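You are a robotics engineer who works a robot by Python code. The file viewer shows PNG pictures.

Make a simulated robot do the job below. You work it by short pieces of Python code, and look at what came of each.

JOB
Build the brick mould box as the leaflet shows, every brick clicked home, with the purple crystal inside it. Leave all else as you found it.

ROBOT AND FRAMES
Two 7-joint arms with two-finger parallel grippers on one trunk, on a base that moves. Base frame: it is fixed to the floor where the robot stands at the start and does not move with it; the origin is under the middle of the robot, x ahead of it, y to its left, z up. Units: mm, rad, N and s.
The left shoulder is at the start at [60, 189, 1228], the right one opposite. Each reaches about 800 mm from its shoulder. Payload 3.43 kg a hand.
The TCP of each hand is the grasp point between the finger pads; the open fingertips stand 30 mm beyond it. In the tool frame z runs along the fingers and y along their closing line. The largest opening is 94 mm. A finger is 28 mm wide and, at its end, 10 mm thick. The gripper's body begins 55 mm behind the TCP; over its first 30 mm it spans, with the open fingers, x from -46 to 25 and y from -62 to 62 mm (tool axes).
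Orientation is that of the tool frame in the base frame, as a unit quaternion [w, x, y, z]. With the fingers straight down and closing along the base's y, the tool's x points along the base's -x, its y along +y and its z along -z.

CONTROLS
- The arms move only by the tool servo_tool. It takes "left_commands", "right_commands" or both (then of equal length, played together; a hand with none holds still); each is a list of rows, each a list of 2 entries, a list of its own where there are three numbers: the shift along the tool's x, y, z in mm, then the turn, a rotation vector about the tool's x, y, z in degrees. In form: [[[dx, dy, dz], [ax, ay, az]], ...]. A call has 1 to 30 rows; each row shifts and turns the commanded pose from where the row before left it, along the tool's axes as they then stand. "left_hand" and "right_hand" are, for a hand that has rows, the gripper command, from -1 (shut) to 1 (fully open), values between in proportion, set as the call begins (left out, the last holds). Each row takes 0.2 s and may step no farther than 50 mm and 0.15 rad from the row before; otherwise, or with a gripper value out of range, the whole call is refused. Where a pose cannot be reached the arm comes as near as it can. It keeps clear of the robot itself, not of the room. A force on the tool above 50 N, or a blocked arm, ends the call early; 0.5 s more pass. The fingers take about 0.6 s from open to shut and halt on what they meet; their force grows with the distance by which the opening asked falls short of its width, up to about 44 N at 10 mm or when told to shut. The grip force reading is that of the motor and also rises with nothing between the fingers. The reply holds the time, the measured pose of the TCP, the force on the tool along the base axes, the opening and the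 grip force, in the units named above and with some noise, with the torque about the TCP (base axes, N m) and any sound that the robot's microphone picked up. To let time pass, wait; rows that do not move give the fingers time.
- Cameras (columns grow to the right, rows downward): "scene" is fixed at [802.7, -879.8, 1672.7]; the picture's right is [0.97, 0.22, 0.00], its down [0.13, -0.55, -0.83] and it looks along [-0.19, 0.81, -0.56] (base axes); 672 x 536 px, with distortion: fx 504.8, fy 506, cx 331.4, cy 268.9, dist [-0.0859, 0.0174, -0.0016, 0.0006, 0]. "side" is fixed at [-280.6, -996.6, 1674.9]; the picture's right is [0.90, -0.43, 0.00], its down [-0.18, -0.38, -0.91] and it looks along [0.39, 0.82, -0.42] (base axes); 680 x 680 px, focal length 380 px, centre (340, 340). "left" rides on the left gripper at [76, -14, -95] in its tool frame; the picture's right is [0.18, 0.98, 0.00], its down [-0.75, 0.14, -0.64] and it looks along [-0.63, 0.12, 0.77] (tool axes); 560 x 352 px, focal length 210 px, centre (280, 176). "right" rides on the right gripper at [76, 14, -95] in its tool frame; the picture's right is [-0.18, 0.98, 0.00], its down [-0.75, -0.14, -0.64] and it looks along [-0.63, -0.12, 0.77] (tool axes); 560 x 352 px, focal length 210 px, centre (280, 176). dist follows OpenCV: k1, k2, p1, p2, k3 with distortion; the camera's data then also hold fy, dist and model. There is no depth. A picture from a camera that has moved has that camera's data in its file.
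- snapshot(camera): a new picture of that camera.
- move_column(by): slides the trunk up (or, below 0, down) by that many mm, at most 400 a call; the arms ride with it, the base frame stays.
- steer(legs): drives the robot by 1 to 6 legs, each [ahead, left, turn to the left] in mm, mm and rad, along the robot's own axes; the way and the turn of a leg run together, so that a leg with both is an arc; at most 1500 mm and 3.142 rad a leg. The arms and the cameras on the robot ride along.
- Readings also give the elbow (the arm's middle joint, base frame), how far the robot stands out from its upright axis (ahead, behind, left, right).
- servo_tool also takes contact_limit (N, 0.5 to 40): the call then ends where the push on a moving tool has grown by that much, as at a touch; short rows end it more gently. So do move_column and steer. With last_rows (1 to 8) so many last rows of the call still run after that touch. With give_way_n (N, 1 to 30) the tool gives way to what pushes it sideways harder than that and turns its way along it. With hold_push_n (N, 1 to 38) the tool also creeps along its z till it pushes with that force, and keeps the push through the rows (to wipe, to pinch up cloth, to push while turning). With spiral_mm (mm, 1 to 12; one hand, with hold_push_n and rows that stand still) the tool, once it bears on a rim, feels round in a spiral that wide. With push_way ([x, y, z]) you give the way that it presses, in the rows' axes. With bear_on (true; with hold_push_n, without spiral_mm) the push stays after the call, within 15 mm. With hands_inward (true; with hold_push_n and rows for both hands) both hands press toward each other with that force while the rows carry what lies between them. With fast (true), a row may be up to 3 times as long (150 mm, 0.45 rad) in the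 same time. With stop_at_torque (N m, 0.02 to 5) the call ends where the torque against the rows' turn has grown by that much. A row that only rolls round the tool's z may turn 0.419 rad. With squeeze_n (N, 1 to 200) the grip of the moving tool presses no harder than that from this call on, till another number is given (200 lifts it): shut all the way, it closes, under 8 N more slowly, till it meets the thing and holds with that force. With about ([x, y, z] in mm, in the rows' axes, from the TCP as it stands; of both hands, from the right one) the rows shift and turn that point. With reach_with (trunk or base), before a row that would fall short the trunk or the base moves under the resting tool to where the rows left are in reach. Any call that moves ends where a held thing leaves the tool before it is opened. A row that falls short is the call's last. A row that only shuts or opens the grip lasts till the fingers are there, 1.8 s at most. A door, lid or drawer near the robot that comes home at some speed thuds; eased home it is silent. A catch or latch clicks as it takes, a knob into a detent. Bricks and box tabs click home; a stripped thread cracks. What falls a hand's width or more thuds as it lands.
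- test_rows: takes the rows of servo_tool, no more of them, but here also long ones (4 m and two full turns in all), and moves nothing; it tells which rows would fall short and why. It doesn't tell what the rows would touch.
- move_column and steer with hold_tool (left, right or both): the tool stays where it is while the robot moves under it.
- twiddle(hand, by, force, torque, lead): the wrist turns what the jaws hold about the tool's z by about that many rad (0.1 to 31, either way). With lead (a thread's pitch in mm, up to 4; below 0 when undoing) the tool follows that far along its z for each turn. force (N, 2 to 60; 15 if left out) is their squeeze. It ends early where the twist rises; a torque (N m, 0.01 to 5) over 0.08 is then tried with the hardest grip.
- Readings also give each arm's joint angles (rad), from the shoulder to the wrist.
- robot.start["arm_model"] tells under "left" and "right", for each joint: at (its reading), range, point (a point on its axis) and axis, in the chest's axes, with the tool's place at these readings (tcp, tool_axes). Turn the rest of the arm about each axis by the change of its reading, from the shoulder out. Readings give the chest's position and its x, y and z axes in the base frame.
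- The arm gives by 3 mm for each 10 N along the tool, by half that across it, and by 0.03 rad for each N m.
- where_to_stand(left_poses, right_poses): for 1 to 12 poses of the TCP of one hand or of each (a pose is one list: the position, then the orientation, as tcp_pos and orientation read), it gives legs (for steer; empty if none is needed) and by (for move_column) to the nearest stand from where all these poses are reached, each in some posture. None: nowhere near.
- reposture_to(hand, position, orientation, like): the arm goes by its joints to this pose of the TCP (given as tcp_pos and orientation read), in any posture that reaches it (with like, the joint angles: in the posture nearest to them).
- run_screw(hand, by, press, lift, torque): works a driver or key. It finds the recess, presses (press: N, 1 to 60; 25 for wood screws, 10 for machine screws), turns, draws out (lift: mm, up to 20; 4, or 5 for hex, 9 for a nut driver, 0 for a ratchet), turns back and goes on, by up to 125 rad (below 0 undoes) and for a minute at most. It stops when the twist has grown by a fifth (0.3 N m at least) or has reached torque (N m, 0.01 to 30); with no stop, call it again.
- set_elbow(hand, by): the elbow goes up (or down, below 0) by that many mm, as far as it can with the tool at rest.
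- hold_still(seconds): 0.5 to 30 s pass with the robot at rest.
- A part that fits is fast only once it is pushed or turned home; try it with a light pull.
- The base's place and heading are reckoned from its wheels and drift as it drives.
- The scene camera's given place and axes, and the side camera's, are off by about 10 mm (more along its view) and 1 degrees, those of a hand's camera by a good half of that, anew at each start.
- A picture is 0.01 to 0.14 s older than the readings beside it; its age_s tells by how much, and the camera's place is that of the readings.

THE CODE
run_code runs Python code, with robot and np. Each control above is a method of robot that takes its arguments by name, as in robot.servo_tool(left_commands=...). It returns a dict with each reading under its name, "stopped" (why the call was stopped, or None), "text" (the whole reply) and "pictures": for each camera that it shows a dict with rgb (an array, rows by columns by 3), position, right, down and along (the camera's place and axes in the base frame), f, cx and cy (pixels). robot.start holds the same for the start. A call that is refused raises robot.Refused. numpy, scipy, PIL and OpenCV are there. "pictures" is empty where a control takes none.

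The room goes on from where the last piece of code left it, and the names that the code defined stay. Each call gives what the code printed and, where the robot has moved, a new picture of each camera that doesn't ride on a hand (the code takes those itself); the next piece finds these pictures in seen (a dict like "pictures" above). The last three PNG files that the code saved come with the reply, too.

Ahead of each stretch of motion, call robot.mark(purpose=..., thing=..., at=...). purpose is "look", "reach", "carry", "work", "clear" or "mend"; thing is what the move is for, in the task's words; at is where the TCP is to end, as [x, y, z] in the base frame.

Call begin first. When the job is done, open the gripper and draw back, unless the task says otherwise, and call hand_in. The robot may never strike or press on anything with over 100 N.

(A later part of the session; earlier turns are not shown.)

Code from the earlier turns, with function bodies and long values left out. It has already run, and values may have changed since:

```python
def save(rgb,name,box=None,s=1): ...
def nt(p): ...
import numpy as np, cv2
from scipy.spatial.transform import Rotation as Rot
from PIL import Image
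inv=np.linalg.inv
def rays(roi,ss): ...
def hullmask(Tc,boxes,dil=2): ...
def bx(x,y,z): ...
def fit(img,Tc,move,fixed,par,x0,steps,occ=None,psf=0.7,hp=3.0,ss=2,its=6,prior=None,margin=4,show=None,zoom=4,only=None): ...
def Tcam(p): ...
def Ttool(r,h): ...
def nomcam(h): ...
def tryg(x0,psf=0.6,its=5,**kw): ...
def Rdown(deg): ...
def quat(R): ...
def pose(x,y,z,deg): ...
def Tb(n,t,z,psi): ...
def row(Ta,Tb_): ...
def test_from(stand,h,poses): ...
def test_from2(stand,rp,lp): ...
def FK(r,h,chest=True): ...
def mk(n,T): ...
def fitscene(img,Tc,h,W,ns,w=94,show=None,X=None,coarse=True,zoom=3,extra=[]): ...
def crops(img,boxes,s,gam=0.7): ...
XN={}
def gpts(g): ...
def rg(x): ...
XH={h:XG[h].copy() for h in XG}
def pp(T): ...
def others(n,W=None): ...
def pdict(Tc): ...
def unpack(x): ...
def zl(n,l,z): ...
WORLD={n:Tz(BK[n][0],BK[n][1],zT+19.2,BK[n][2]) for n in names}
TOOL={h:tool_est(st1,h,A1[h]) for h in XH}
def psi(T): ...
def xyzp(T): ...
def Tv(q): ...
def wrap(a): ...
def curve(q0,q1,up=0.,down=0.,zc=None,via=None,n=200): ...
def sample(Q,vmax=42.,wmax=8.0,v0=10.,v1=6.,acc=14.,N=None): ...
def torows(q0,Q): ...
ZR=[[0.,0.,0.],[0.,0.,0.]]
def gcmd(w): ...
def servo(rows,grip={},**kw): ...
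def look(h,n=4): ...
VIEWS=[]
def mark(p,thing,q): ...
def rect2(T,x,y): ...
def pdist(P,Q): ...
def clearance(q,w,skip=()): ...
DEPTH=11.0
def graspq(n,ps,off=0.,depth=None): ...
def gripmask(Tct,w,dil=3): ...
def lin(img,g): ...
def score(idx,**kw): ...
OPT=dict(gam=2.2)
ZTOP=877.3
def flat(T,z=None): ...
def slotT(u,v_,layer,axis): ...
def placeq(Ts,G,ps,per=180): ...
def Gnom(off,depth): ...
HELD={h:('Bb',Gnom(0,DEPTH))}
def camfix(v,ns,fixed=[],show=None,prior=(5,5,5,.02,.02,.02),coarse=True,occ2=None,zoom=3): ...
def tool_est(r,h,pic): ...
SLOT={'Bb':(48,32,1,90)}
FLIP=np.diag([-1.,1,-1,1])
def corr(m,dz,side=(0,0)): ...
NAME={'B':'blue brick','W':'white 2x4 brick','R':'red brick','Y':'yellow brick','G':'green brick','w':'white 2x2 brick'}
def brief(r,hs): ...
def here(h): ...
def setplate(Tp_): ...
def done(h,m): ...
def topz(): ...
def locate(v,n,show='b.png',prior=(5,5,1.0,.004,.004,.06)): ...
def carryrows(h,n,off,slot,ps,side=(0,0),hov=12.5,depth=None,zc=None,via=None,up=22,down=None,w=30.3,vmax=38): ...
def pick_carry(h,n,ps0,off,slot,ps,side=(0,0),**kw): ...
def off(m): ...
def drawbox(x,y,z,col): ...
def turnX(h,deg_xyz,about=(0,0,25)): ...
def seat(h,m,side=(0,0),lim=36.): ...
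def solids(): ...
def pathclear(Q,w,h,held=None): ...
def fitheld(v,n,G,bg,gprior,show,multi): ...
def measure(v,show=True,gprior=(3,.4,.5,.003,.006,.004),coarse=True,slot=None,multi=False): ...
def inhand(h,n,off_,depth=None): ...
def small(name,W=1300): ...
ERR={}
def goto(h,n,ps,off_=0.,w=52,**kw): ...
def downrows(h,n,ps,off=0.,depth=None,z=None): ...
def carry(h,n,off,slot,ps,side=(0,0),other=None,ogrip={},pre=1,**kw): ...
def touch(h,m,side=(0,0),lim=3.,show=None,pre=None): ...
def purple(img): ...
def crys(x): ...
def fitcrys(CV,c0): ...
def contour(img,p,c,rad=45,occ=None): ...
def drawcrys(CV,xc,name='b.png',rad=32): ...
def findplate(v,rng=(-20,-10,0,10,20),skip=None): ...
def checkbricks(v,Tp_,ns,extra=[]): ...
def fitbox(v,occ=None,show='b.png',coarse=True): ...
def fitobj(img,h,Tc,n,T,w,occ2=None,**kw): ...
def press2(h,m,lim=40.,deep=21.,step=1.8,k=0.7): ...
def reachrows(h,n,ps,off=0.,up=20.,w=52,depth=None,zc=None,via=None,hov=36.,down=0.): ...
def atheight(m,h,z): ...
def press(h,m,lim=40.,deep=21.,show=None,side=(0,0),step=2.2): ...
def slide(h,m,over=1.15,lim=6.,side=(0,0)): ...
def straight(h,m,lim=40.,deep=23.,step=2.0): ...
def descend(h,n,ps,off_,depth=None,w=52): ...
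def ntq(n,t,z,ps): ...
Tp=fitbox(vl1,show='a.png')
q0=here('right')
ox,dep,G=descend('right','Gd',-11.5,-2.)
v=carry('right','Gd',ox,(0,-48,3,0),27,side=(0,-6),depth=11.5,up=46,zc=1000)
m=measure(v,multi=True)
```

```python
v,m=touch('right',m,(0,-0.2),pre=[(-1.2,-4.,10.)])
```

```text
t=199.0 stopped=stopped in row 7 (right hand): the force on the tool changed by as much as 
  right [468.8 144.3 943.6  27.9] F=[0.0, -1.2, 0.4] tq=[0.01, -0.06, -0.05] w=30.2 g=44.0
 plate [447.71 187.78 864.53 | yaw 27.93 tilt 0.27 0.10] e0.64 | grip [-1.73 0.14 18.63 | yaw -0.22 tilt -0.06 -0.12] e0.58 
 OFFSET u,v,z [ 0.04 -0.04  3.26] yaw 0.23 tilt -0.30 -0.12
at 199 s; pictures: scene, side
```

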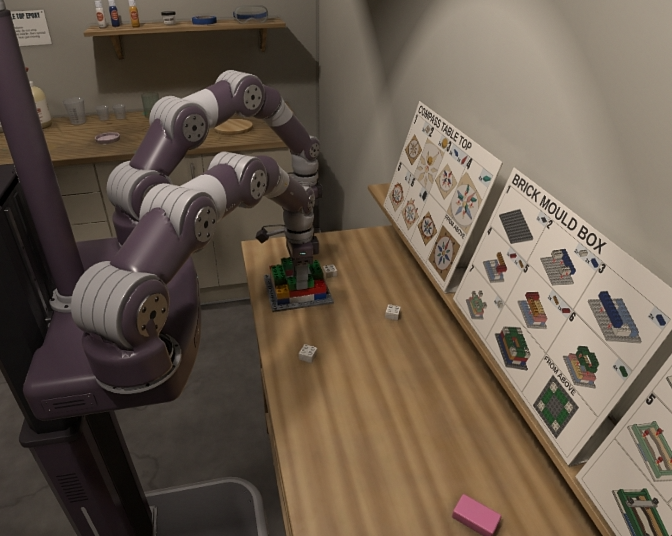

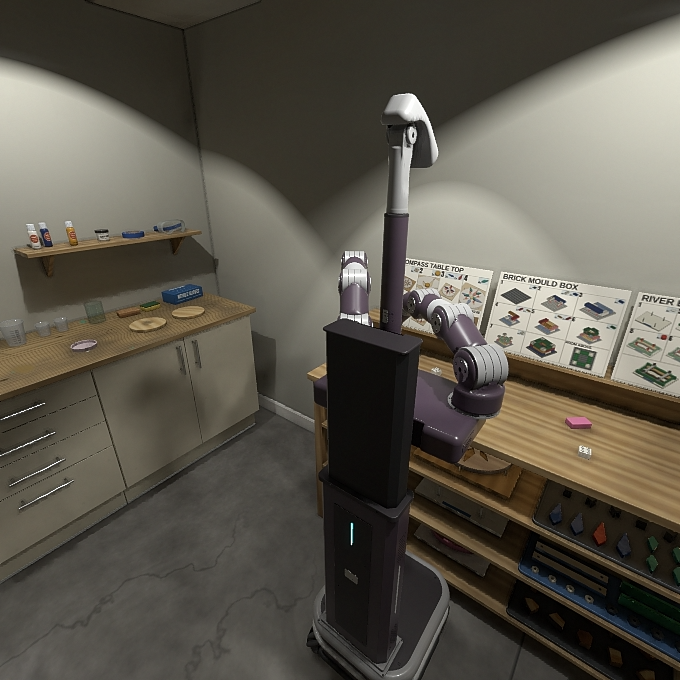

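```python
v,m,ok=straight('right',m)
```

```text
t=202.1 stopped=stopped in row 12 (right hand): the force on the tool changed by as much as
  right [471.4 149.9 939.6  27.9] F=[-0.3, 1.3, 1.6] tq=[-0.02, 0.04, -0.05] w=30.2 g=44.0
  > heard: click
 plate [449.38 192.08 864.18 | yaw 27.97 tilt 0.25 0.05] e0.62 | grip [-1.74 0.15 18.62 | yaw -0.27 tilt -0.09 -0.20] e0.58 
 OFFSET u,v,z [ 0.08  0.08 -0.14] yaw 0.24 tilt -0.30 -0.01
CLICK
at 202 s; pictures: scene, side, a.png
```

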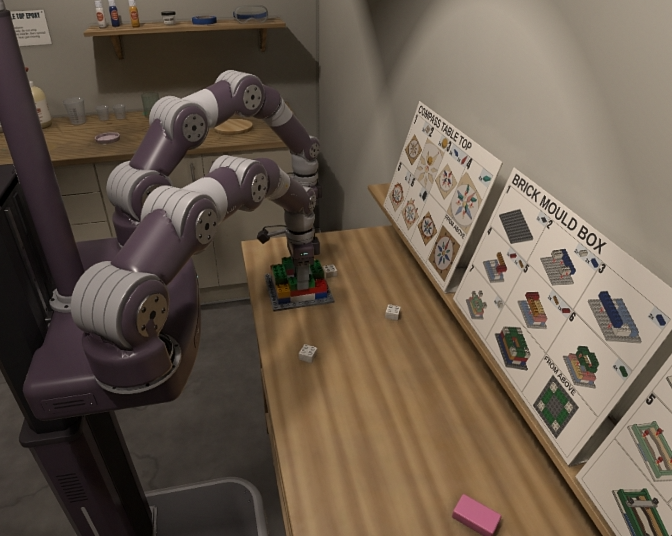

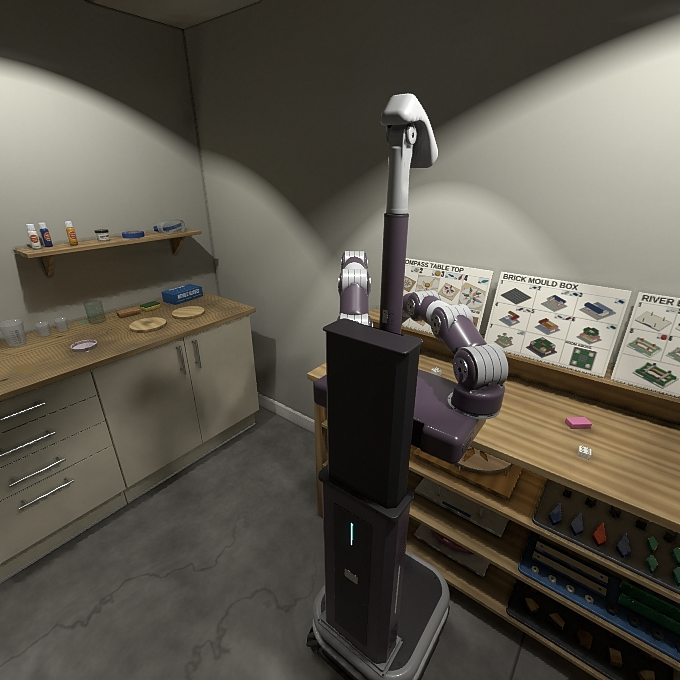

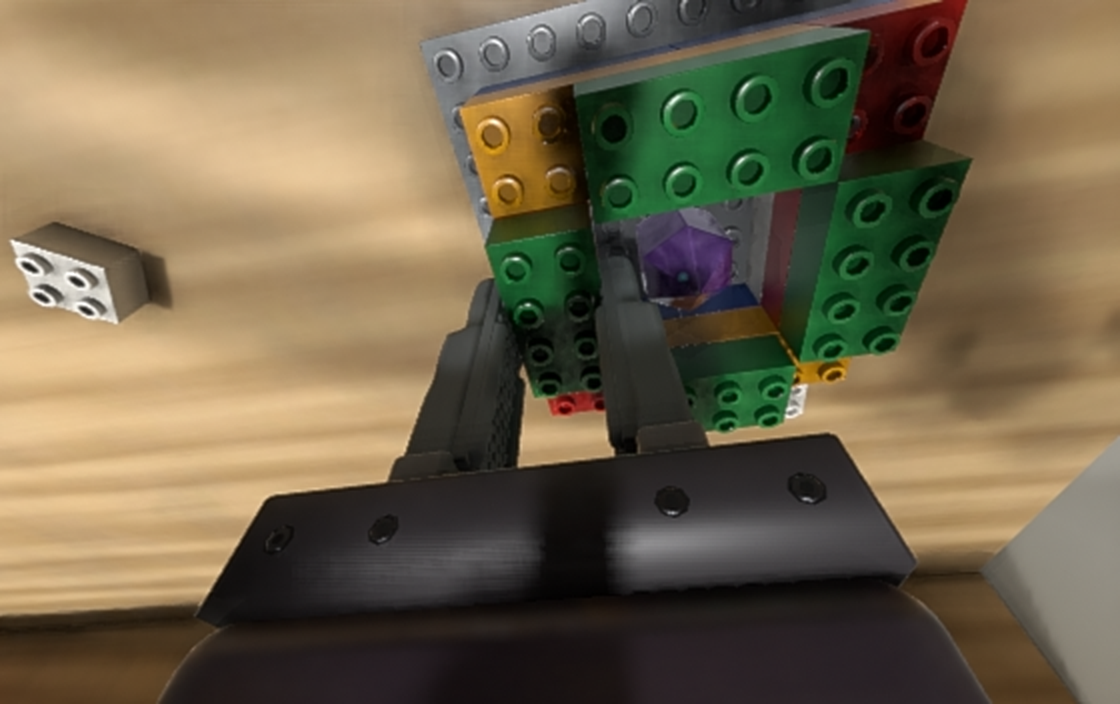

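```python
done('right',m)
vl=look('left'); f=locate(vl,'wa',show='a.png'); Tp=fitbox(vl,show=None)
f=locate(v,'wc',show='b.png')
SD=-1.2
qr,q0r,Qr=reachrows('right','wd',33,0,up=32,w=44,depth=SD,zc=1000,hov=34,down=6); print(pathclear(Qr,38,'right'))
ql,q0l,Ql=reachrows('left','wa',30,0,up=0,w=44,depth=SD,zc=985,hov=34,down=14); print(pathclear(Ql,44,'left'))
rr=[ZR]+torows(q0r,Qr); rl=[ZR]*6+torows(q0l,Ql); N=max(len(rr),len(rl)); print(len(rr),len(rl))
print(robot.test_rows(left_commands=rl+[ZR]*(N-len(rl)),right_commands=rr+[ZR]*(N-len(rr)))['text'])
print(np.round([nt(q) for q in Ql])); print(np.round([nt(q) for q in Qr[:8]]))
```

```text
wa [513.39 280.43 877.87 | yaw 30.29 tilt 0.00 0.00] -> [513.02 281.78 878.93 | yaw 30.42 tilt 0.07 0.09] e0.88 
   log [512.04 282.11 880.03 | yaw 30.37 tilt 0.03 -0.35] e0.85
 plate [448.42 191.80 865.05 | yaw 27.52 tilt 0.45 -0.12] e0.66  tcp in plate [ 55.68 173.95 116.87] psi 2.64
wc [544.28 -50.20 877.30 | yaw -7.24 tilt 0.00 0.00] -> [546.32 -51.42 876.57 | yaw -7.02 tilt 0.03 -0.22] e0.88 
   log [546.09 -51.14 876.77 | yaw -6.99 tilt -0.33 -0.28] e0.75
wd grasp [ 796.5 -467.6  908.9   33.9] clear [] 22 rows
[51, 61, 19, 84, 99, 99, 79, 80, 80, 99, 99, 99, 99, 99, 99, 99, 99, 99, 54, 46, 40, 99]
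wa grasp [513.  281.8 910.1  30.4] clear [('Bb', np.float64(19.6)), ('Bc', np.float64(22.4)), ('Ya', np.float64(19.6)), ('Gb', np.float64(21.2))] 7 rows
[99, 99, 82, 62, 56, 99, 99]
23 13
every row is in reach
[[546. 129. 983.  30.]
 [553. 108. 983.  30.]
 [564.  77. 981.  30.]
 [576.  39. 975.  30.]
 [585.  16. 964.  30.]
 [585.  14. 948.  30.]
 [585.  14. 944.  30.]]
[[ 486.  -84.  950.   28.]
 [ 486.  -84.  971.   28.]
 [ 487. -113.  981.   28.]
 [ 487. -153.  985.   29.]
 [ 487. -192.  987.   29.]
 [ 488. -232.  989.   29.]
 [ 488. -272.  990.   30.]
 [ 488. -312.  991.   30.]]
at 202 s; pictures: scene, side, a.png, b.png
```

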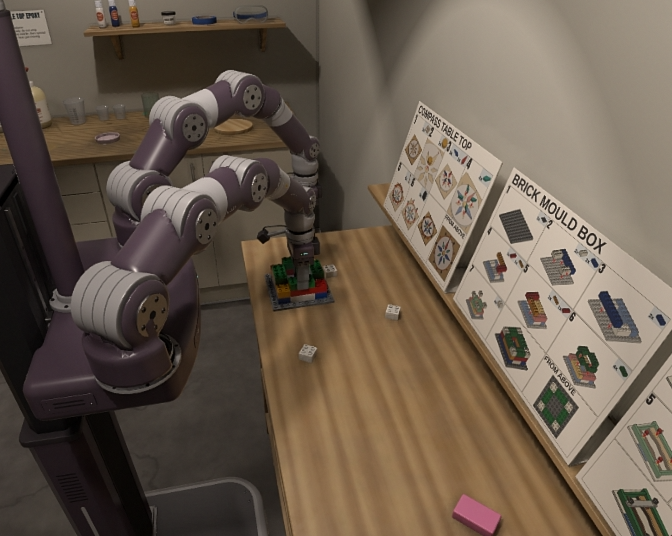

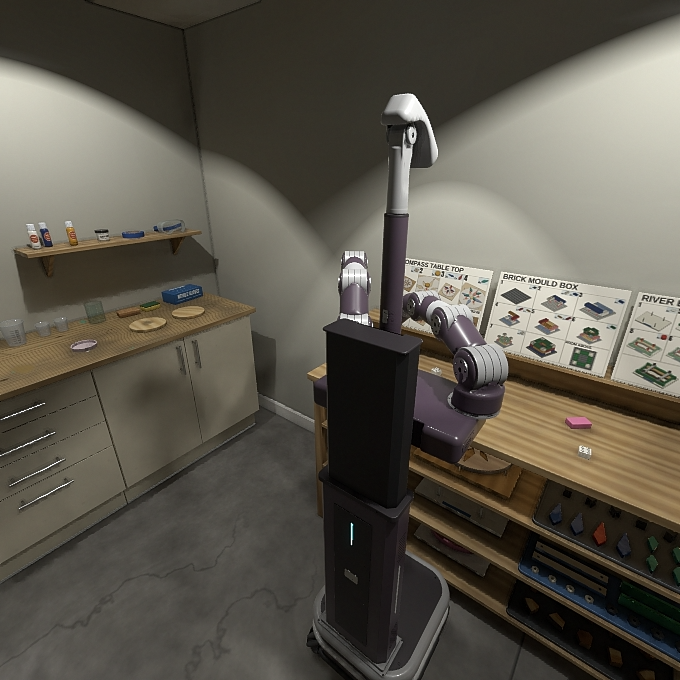

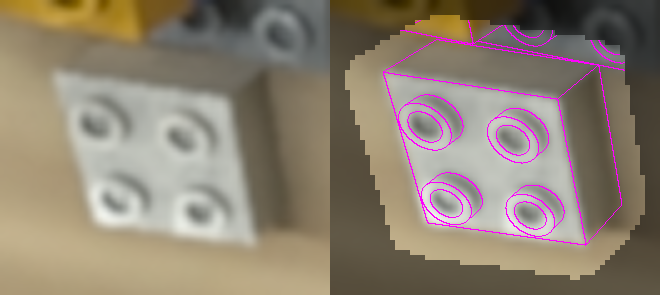

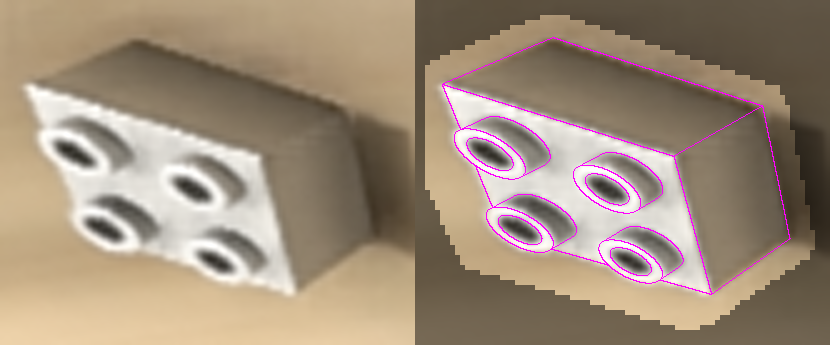

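```python
WORLD['wa']=flat(WORLD['wa'],ZTOP); WORLD['wa'][:2,3]+=[1.0,-0.6]; WORLD['wd']=flat(WORLD['wd'],ZTOP); WORLD['wc']=flat(WORLD['wc'],ZTOP)
qr,q0r,Qr=reachrows('right','wd',33,0,up=34,w=44,depth=SD,zc=1000,hov=34,down=6)
ql,q0l,Ql=reachrows('left','wa',30,0,up=0,w=44,depth=SD,zc=985,hov=34,down=14)
mark('reach',NAME['w'],ql)
r=servo({'right':[ZR]+torows(q0r,Qr),'left':[ZR]*7+torows(q0l,Ql)},{'right':gcmd(38),'left':gcmd(42)})
ERR['right']=here('right')-Qr[-1]; ERR['left']=here('left')-Ql[-1]; print(ERR)
v=look('left'); save(v['img'],'a.png',None,2)
Tp=fitbox(v,show='b.png'); f=locate(v,'wa',show='c.png')
```

```text
wd grasp [ 796.5 -467.6  908.5   33.9] clear [] 22 rows
wa grasp [514.  281.2 908.5  30.4] clear [('Bb', np.float64(20.2)), ('Bc', np.float64(22.9)), ('Ya', np.float64(20.2)), ('Gb', np.float64(21.8))] 8 rows
t=208.1 stopped=
  right [ 797.8 -467.2  943.4   33.8] F=[-0.4, -0.3, 0.6] tq=[-0.01, -0.01, 0.0] w=38.2 g=0.1
  left [513.7 279.1 942.9  30.1] F=[-0.7, 0.0, -0.8] tq=[-0.01, 0.0, -0.02] w=42.2 g=0.0
{'right': array([1.249, 0.451, 0.674, 0.067]), 'left': array([ 0.074, -1.56 ,  0.101, -0.252])}
 plate [448.67 191.26 865.02 | yaw 27.56 tilt 0.58 -0.07] e0.61  tcp in plate [98.09 47.98 78.64] psi 2.61
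wa [514.02 281.18 877.30 | yaw 30.42 tilt 0.00 0.00] -> [513.97 280.64 878.76 | yaw 30.37 tilt 0.04 -0.11] e0.68 
   log [513.37 280.29 880.62 | yaw 30.34 tilt -0.17 0.05] e0.70
at 208 s; pictures: scene, side, a.png, b.png, c.png
```

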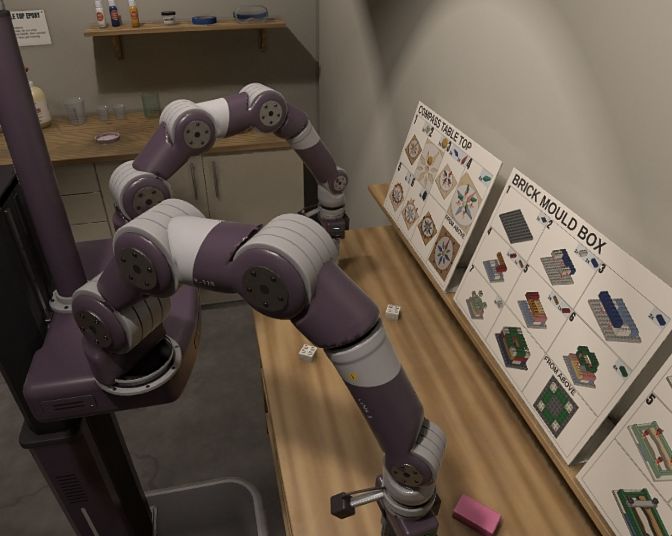

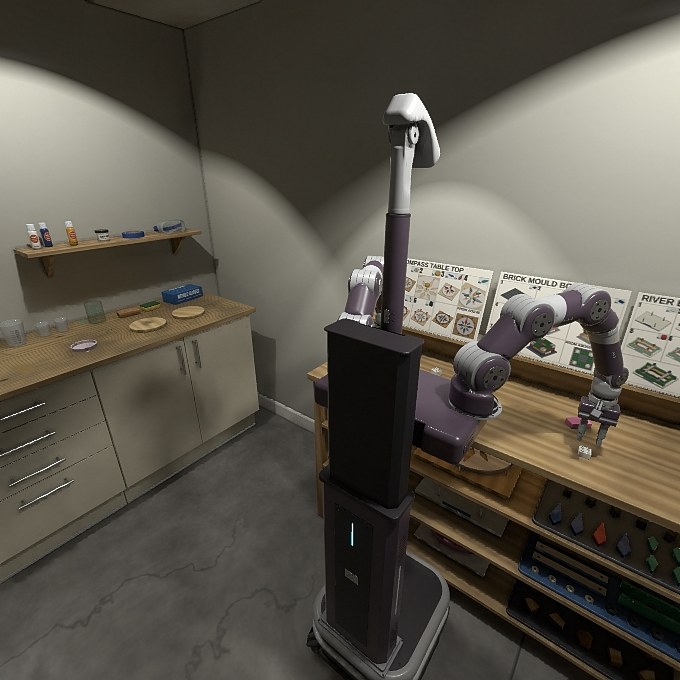

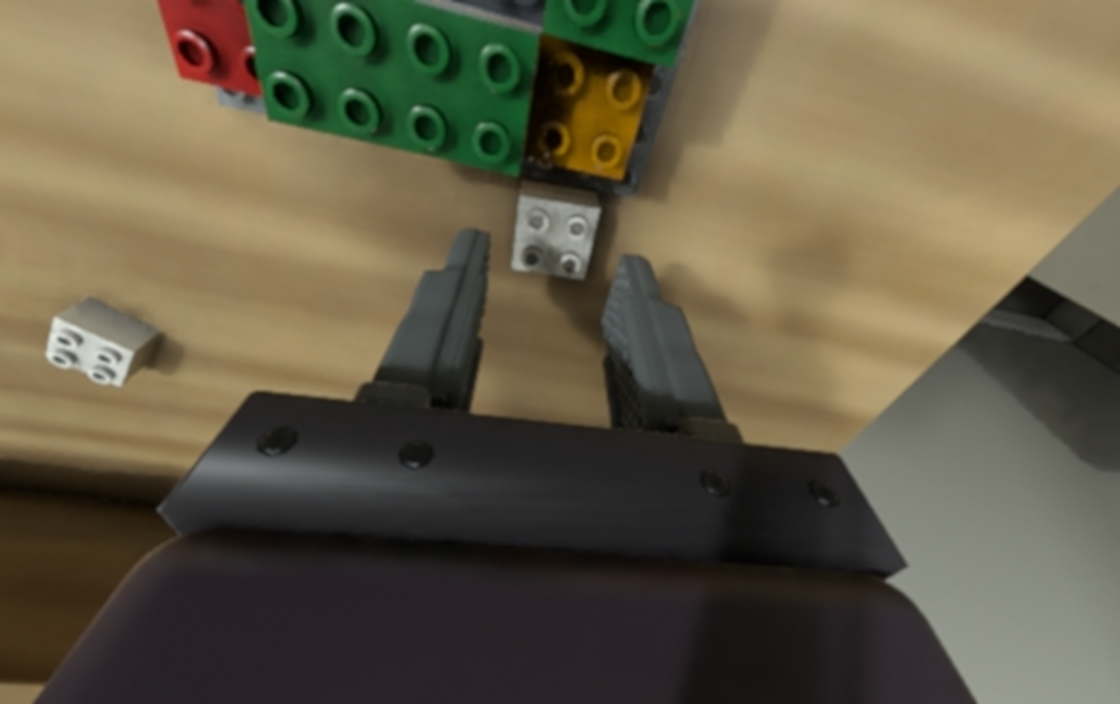

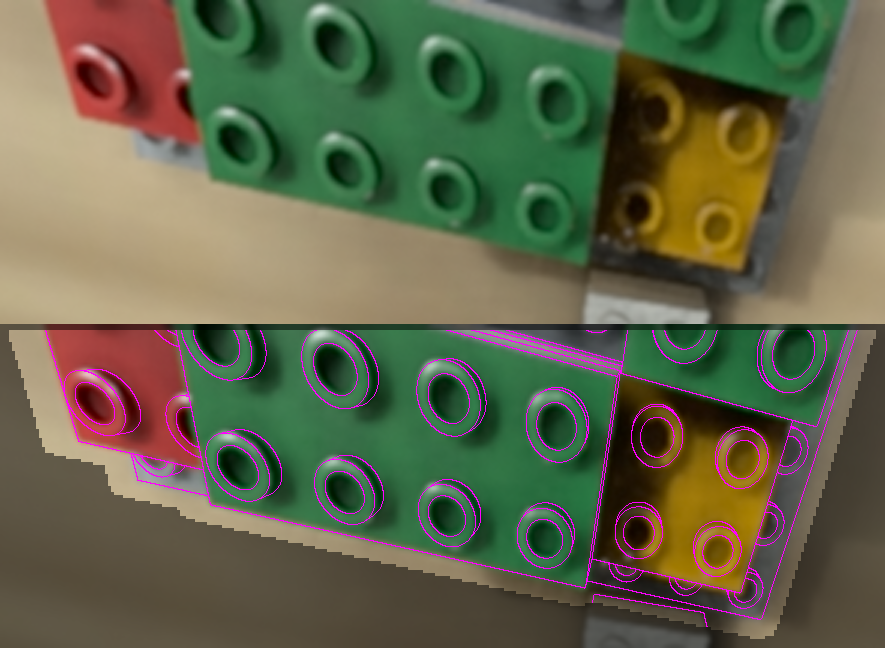

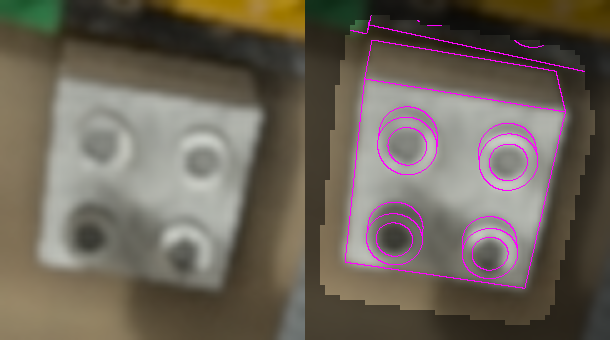

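```python
setplate(Tp)
def locate2(v,n,z=ZTOP,show='c.png'):
    f=fitobj(v['img'],v['h'],v['Tc'],n,flat(WORLD[n],z),v['w'],fixed=others(n),prior=(5,5,.02,.002,.002,.06),show=show,zoom=5)
    print(n,'->',pp(f['T']),'e%.2f'%f['expl'],' log',pp(f['Tlog']),'e%.2f'%f['elog']); WORLD[n]=flat(f['T'],z); return f
f=locate2(v,'wa',z=ZTOP+0.2,show=None)
SD=-1.4
q,rows=downrows('left','wa',30,0.,SD,z=ZTOP+0.1); print(q,clearance(q,42,['wa']),np.round(rows,1)[:,0])
mark('reach',NAME['w'],q); r=servo({'left':rows},contact_limit=6.)
v=look('left'); print(xyzp(v['tool'])); save(v['img'],'a.png',None,2)
Tp=fitbox(v,show='b.png'); 
ox,dep,G=inhand('left','wa',0.,SD); print(ox,dep,'kin',ZTOP+30-TOOL['left'][2,3])
```

```text
wa -> [514.35 280.95 877.51 | yaw 30.32 tilt -0.03 -0.02] e0.68  log [514.33 281.10 877.51 | yaw 30.49 tilt -0.07 0.03] e0.66
[514.348 280.95  908.8    30.324] [('Bb', np.float64(21.0)), ('Bc', np.float64(24.0)), ('Ya', np.float64(21.0)), ('Gb', np.float64(22.8))] [[-0.5  0.3  7.9]
 [-0.   0.  13.9]
 [ 0.   0.   9. ]
 [ 0.   0.   3. ]]
t=209.9 stopped=
  left [514.4 280.8 908.2  30.7] F=[-0.4, -0.6, -0.2] tq=[0.01, 0.01, 0.01] w=42.2 g=0.1
[514.2   281.365 908.115  30.708]
 plate [449.34 191.32 864.92 | yaw 27.57 tilt 0.45 -0.11] e0.60  tcp in plate [98.83 49.72 44.05] psi 3.14
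 in hand [-0.42 -0.57 29.69 | yaw 0.13 tilt -1.03 -0.30] e0.62
-0.41574173100696044 0.3069379477494749 kin -0.8145900760748646
at 210 s; pictures: scene, side, a.png, b.png, c.png
```

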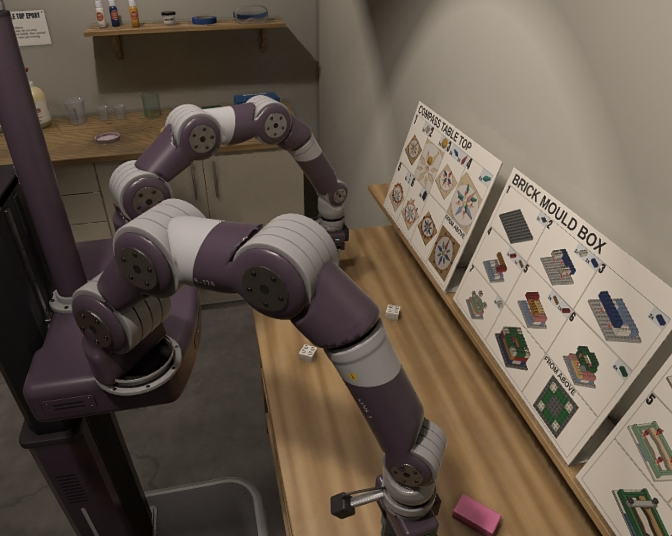

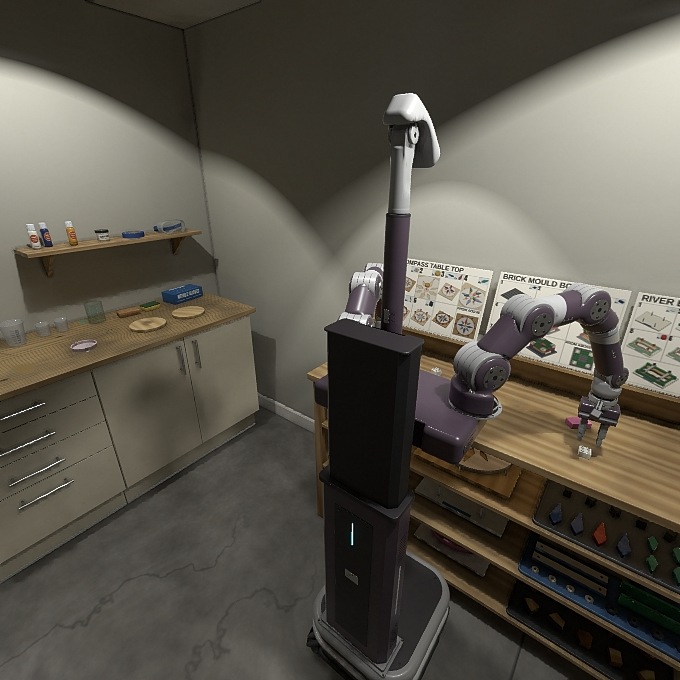

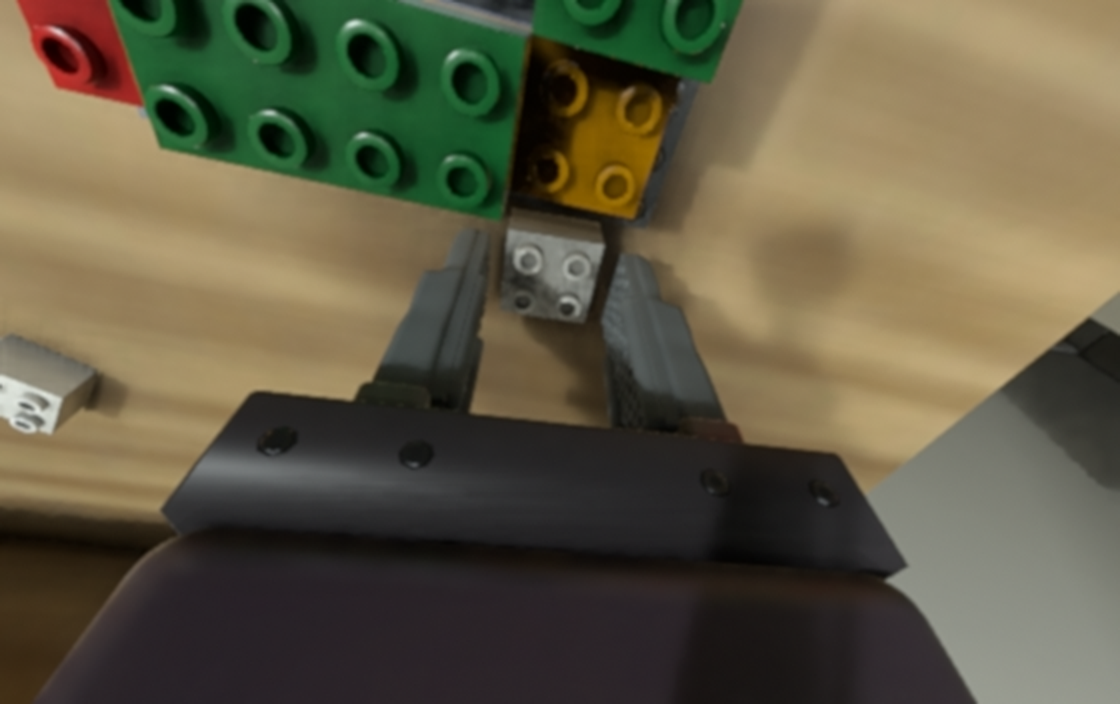

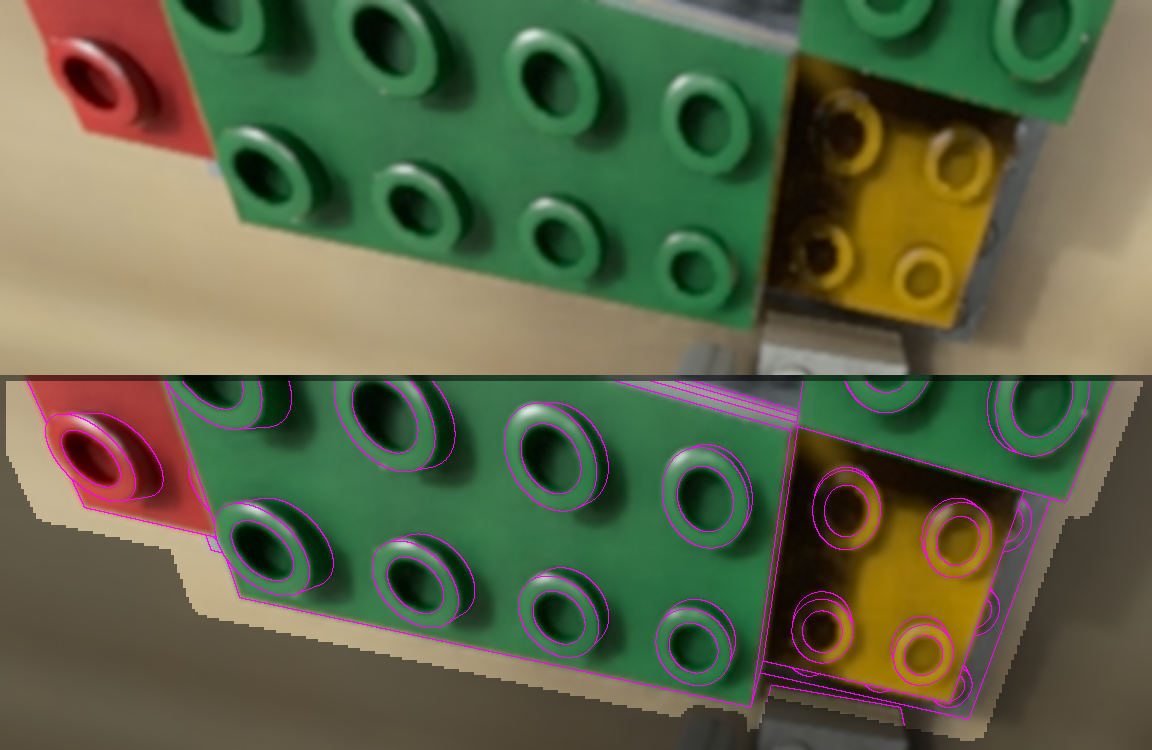

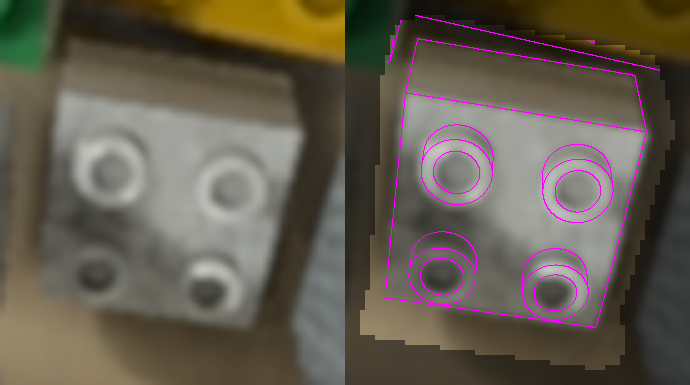

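```python
setplate(Tp)
r=servo({'left':[ZR]},{'left':-1},squeeze_n=20.)
v=look('left'); save(v['img'],'a.png',(230,70,330,180),8)
```

```text
t=211.3 stopped=
  left [513.8 279.9 908.3  30.7] F=[0.2, -0.5, -1.3] tq=[0.01, -0.03, 0.01] w=31.0 g=16.6
at 211 s; pictures: scene, side, a.png
```

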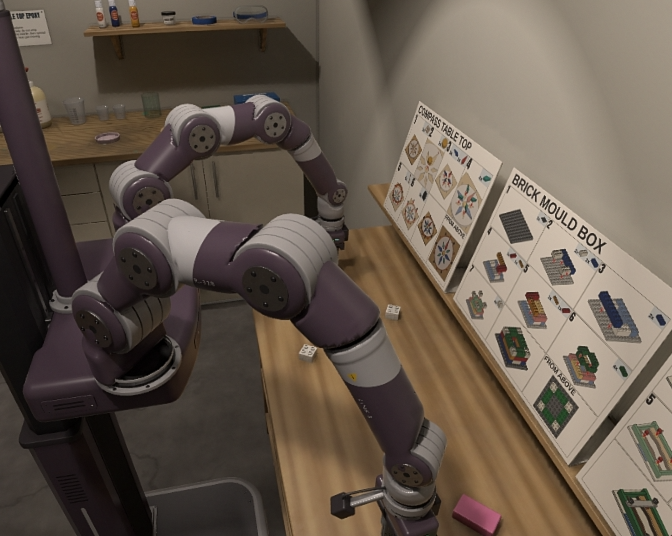

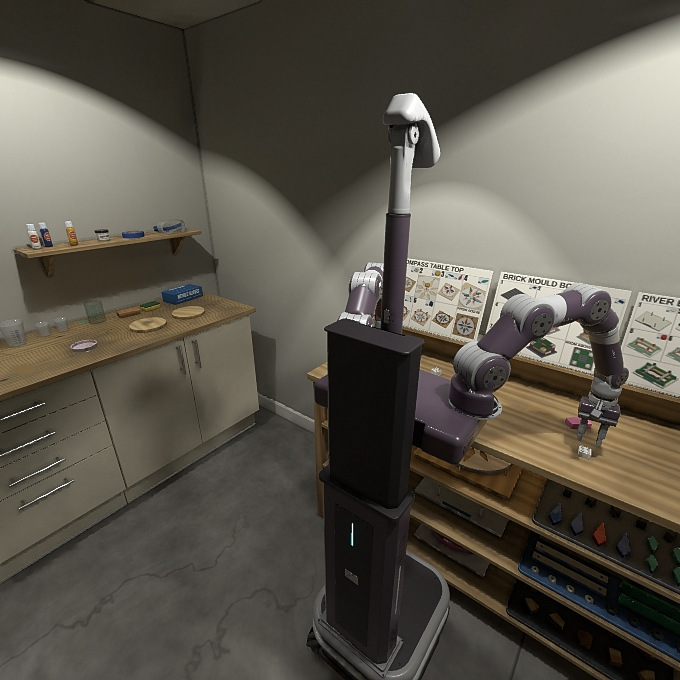

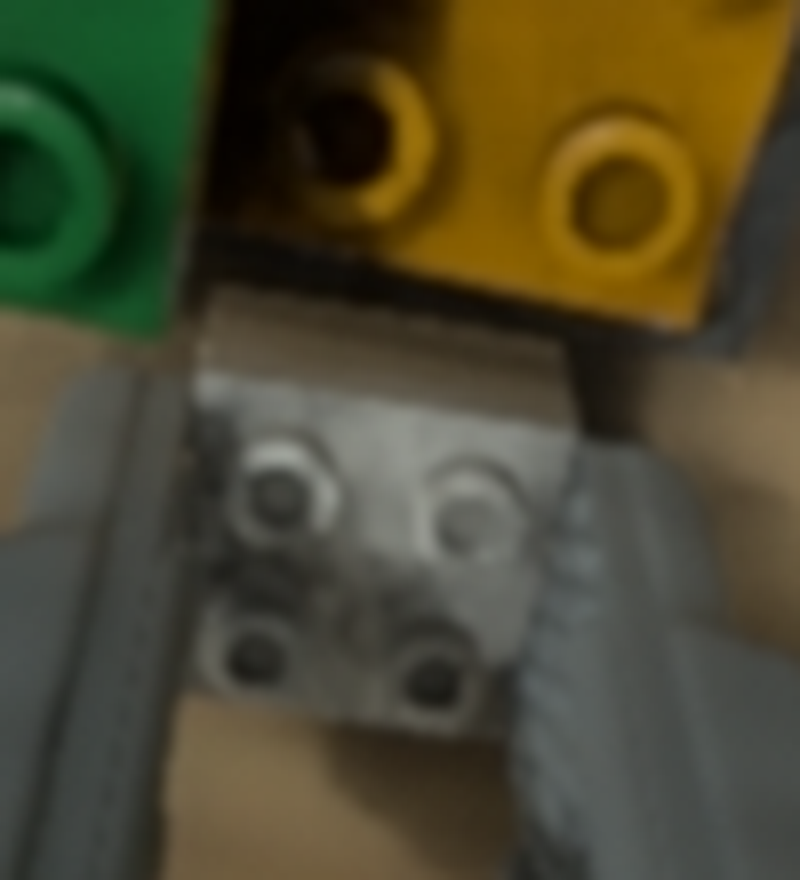

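```python
print(XH['left'].round(3), XN['left'].round(3))
from PIL import ImageDraw
def proj(Tc,P):
    X=(inv(Tc)@np.c_[np.atleast_2d(P),np.ones(len(np.atleast_2d(P)))].T)[:3].T; return np.c_[280+210*X[:,0]/X[:,2],176+210*X[:,1]/X[:,2]]
def ovl(v,box=(230,85,340,175),s=12,G=None,name='a.png',gain=1.8):
    im=Image.fromarray(np.clip(np.float32(v['img'])*gain,0,255).astype(np.uint8)).crop(box); im=im.resize((im.width*s,im.height*s),Image.BICUBIC); d=ImageDraw.Draw(im)
    w=v['w']/2; X=XH[v['h']]
    def L(P,c): p=(proj(X,P)-box[:2])*s; d.line([tuple(a) for a in p],fill=c,width=1)
    for sg in (-1,1):
        L([[14,sg*w,10],[14,sg*w,30],[-14,sg*w,30],[-14,sg*w,10]],(255,0,255)); L([[14,sg*w,30],[14,sg*(w+10),30],[14,sg*(w+10),10]],(255,0,255))
    if G is not None:
        L((G@np.array([[a,b,0,1] for a,b in [(-15.9,-15.9),(15.9,-15.9),(15.9,15.9),(-15.9,15.9),(-15.9,-15.9)]]).T)[:3].T,(0,255,255))
    im.save(name)
ovl(VIEWS[-2],G=G,name='a.png'); ovl(v,G=G,name='b.png')
```

```text
[[  0.17   -0.757  -0.631  72.701]
 [  0.985   0.125   0.115 -10.521]
 [ -0.009  -0.641   0.767 -97.623]
 [  0.      0.      0.      1.   ]] [[  0.184  -0.754  -0.63   76.   ]
 [  0.983   0.141   0.118 -14.   ]
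 [ -0.     -0.641   0.767 -95.   ]
 [  0.      0.      0.      1.   ]]
at 211 s; pictures: a.png, b.png
```

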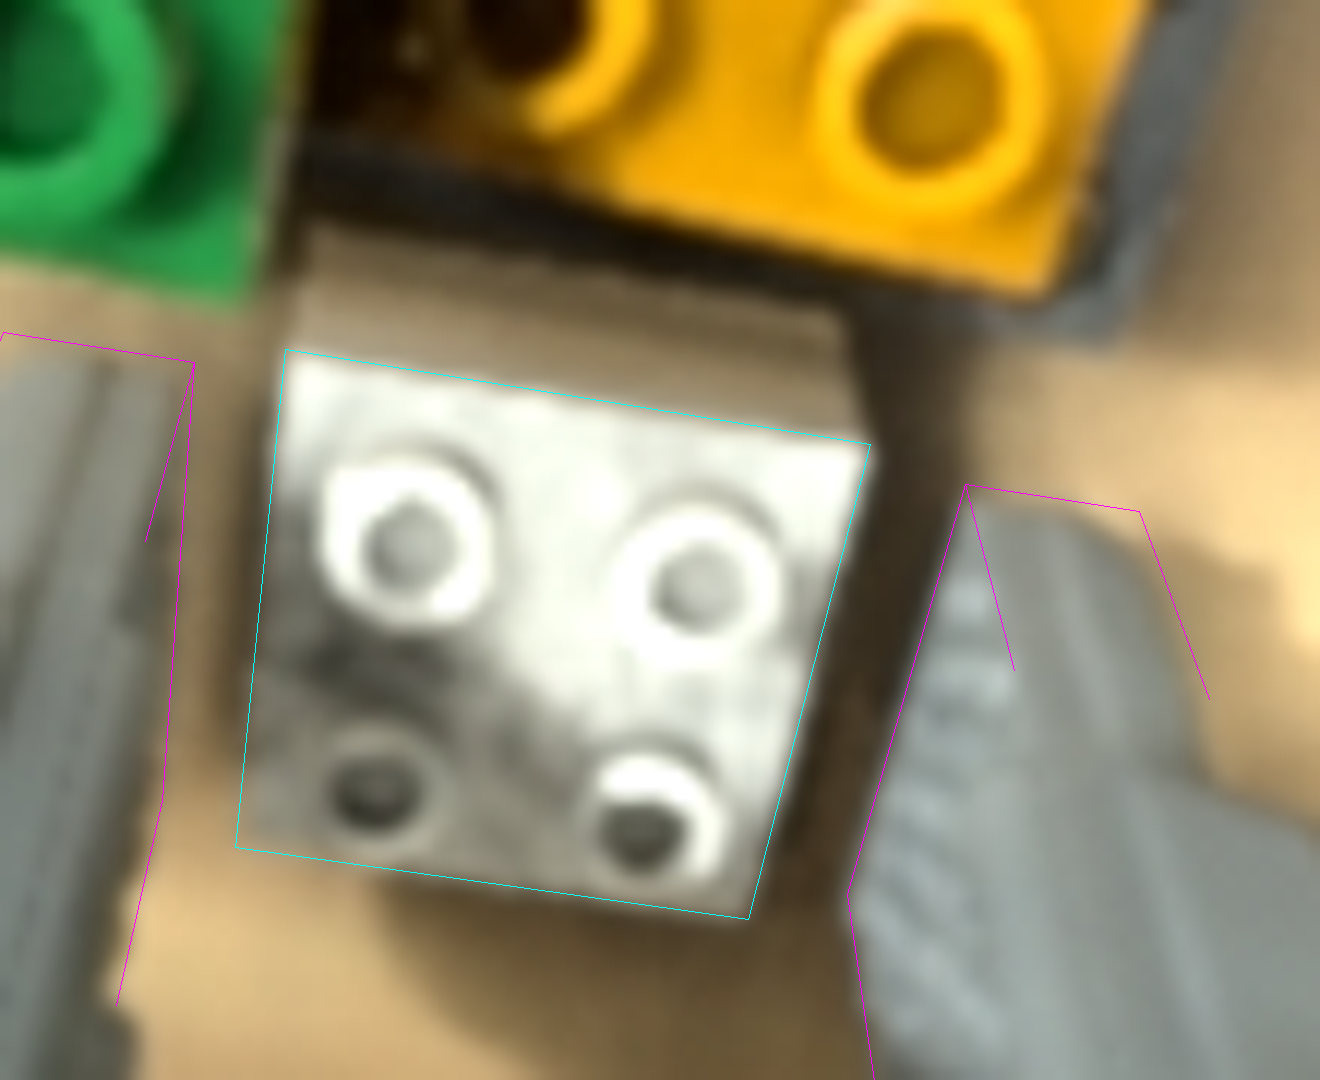

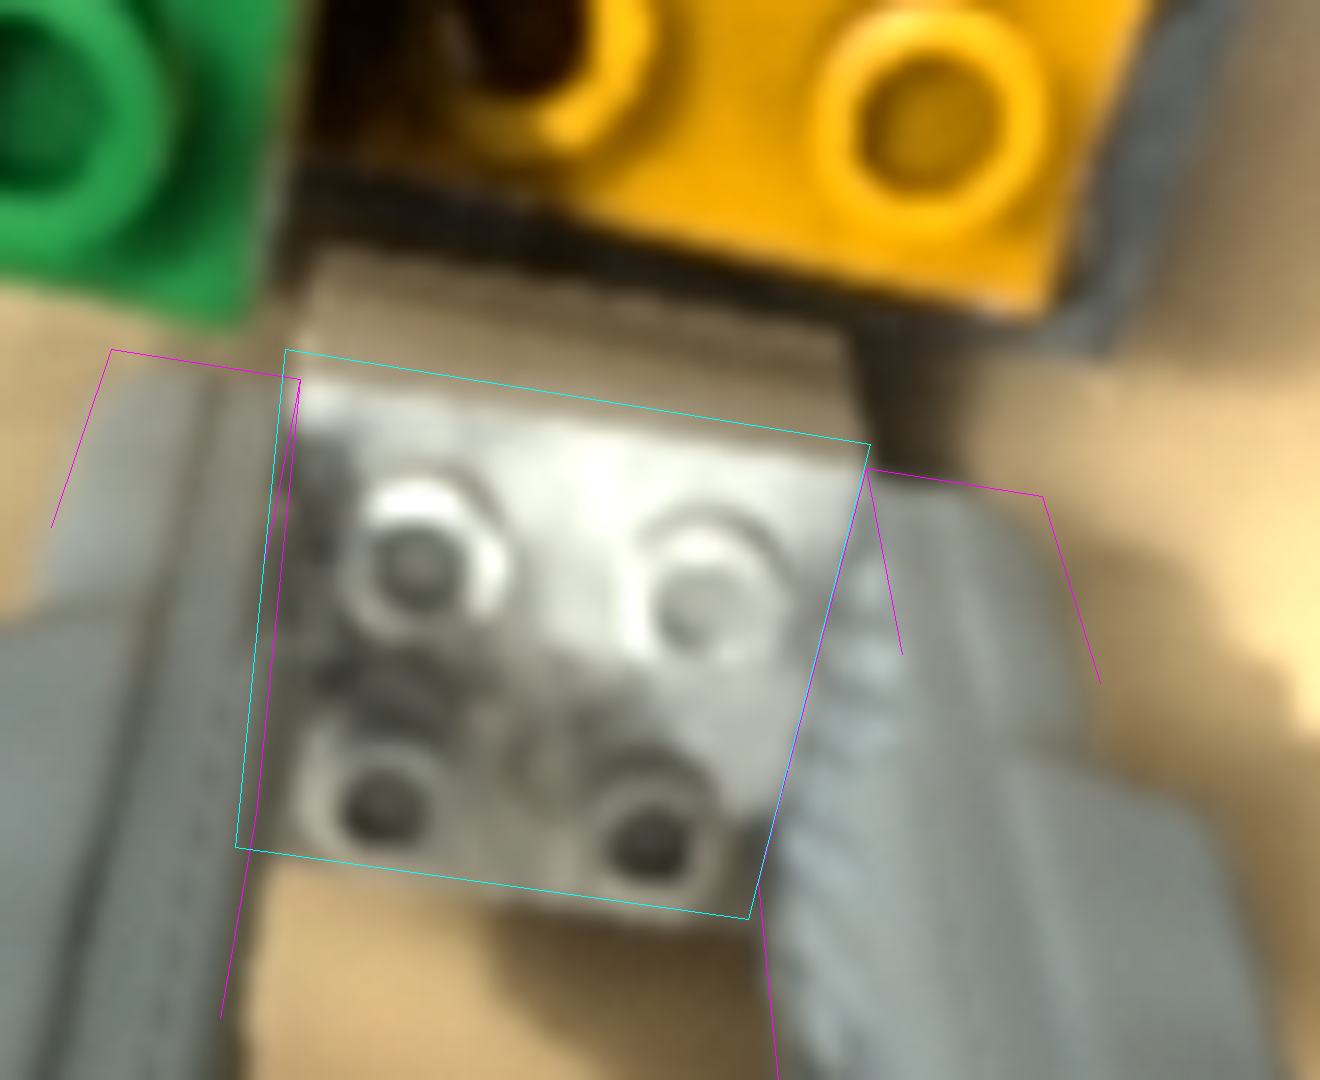

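```python
Tp=fitbox(v,show=None); print(xyzp(v['tool']))
Tp0=fitbox(VIEWS[-2],show=None)
ox,dep,G=inhand('left','wa',0.,SD); print(ox,dep)
for k in (VIEWS[-3],VIEWS[-2],VIEWS[-1]): print(xyzp(k['fk']),xyzp(k['rd']), Rot.from_matrix((k['tool']@FLIP)[:3,:3]).as_euler('ZYX',degrees=True).round(2))
print(OPT)
```

```text
plate [449.70 190.88 865.38 | yaw 27.56 tilt 0.33 -0.04] e0.58  tcp in plate [97.86 49.58 44.27] psi 3.12
[513.721 280.262 909.049  30.681]
 plate [449.33 191.33 864.92 | yaw 27.57 tilt 0.44 -0.11] e0.60  tcp in plate [98.83 49.72 44.05] psi 3.14
 in hand [-1.91 -0.21 30.39 | yaw 0.47 tilt -0.85 -0.15] e0.56
-1.9061792383143938 -0.39079998551233075
[513.897 281.58  908.466  30.702] [514.4  280.8  908.2   30.74] [30.71  1.04 -0.18]
[513.345 280.833 909.059  30.635] [513.8   279.9   908.3    30.741] [30.68  0.84 -0.15]
[513.345 280.833 909.059  30.635] [513.8   279.9   908.3    30.741] [30.68  0.84 -0.15]
{'gam': 1.6}
at 211 s; pictures: c.png
```

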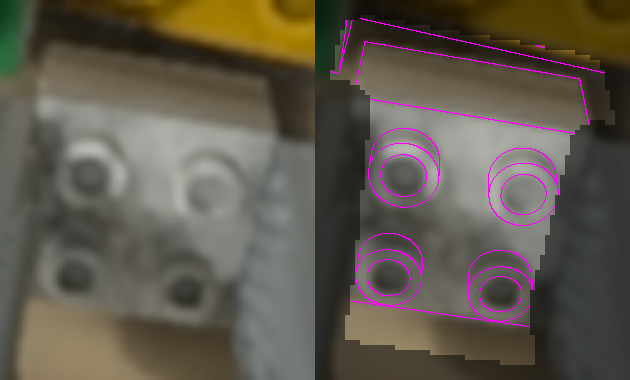

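```python
setplate(Tp)
def carry2(h,n,ox,slot,ps,side,depth,up,zc,down=0,via=None,hov=12.5,pre=0,v0=5,acc=7,vmax=34,go=True,other=None,ogrip={}):
    HELD[h]=(n,Gnom(ox,depth)); SLOT[n]=slot; W0=WORLD.pop(n,None)
    qp=placeq(slotT(*slot),HELD[h][1],ps,90); q0=here(h); qh=qp+np.r_[WORLD['P'][:2,:2]@side,hov,0]
    Q=sample(curve(q0,qh,up,down,zc=zc,via=via),vmax=vmax,v0=v0,v1=3,acc=acc)
    print(n,'place',qp.round(1),len(Q),'rows; clear',pathclear(Q,31,h,HELD[h]))
    print(np.array([(inv(WORLD['P'])@Tv(q)@HELD[h][1])[:3,3] for q in Q]).round(0).tolist())
    rows={h:[ZR]*pre+torows(q0,Q)}
    if other: rows.update(other)
    N=max(map(len,rows.values())); t=robot.test_rows(**{k+'_commands':x+[ZR]*(N-len(x)) for k,x in rows.items()})['text']; print(t)
    if not go or 'every row' not in t:
        if W0 is not None: WORLD[n]=W0
        HELD.pop(h); return
    mark('carry',NAME['w'],qp); r=servo(rows,{h:-1,**ogrip},squeeze_n=20.)
    v=look(h); ERR[h]=xyzp(v['tool'])-Q[-1]; print('  err',ERR[h].round(1)); save(v['img'],'a.png',None,2); return v
p=(WORLD['P']@[92,57,0,1])[:2]
carry2('left','wa',-2.4,(48,48,3,0),28,(6,6),-1.5,up=44,zc=970,via=[[p[0],p[1],972,29]],go=False)
```

```text
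wa place [467.9 254.5 953.6  27.6] 8 rows; clear [99, 99, 99, 43, 12, 11, 10, 8]
[[101.0, 50.0, 17.0], [101.0, 50.0, 28.0], [101.0, 50.0, 45.0], [98.0, 51.0, 67.0], [80.0, 54.0, 74.0], [65.0, 54.0, 73.0], [56.0, 54.0, 72.0], [54.0, 54.0, 70.0]]
every row is in reach
at 211 s; pictures: scene, side
```

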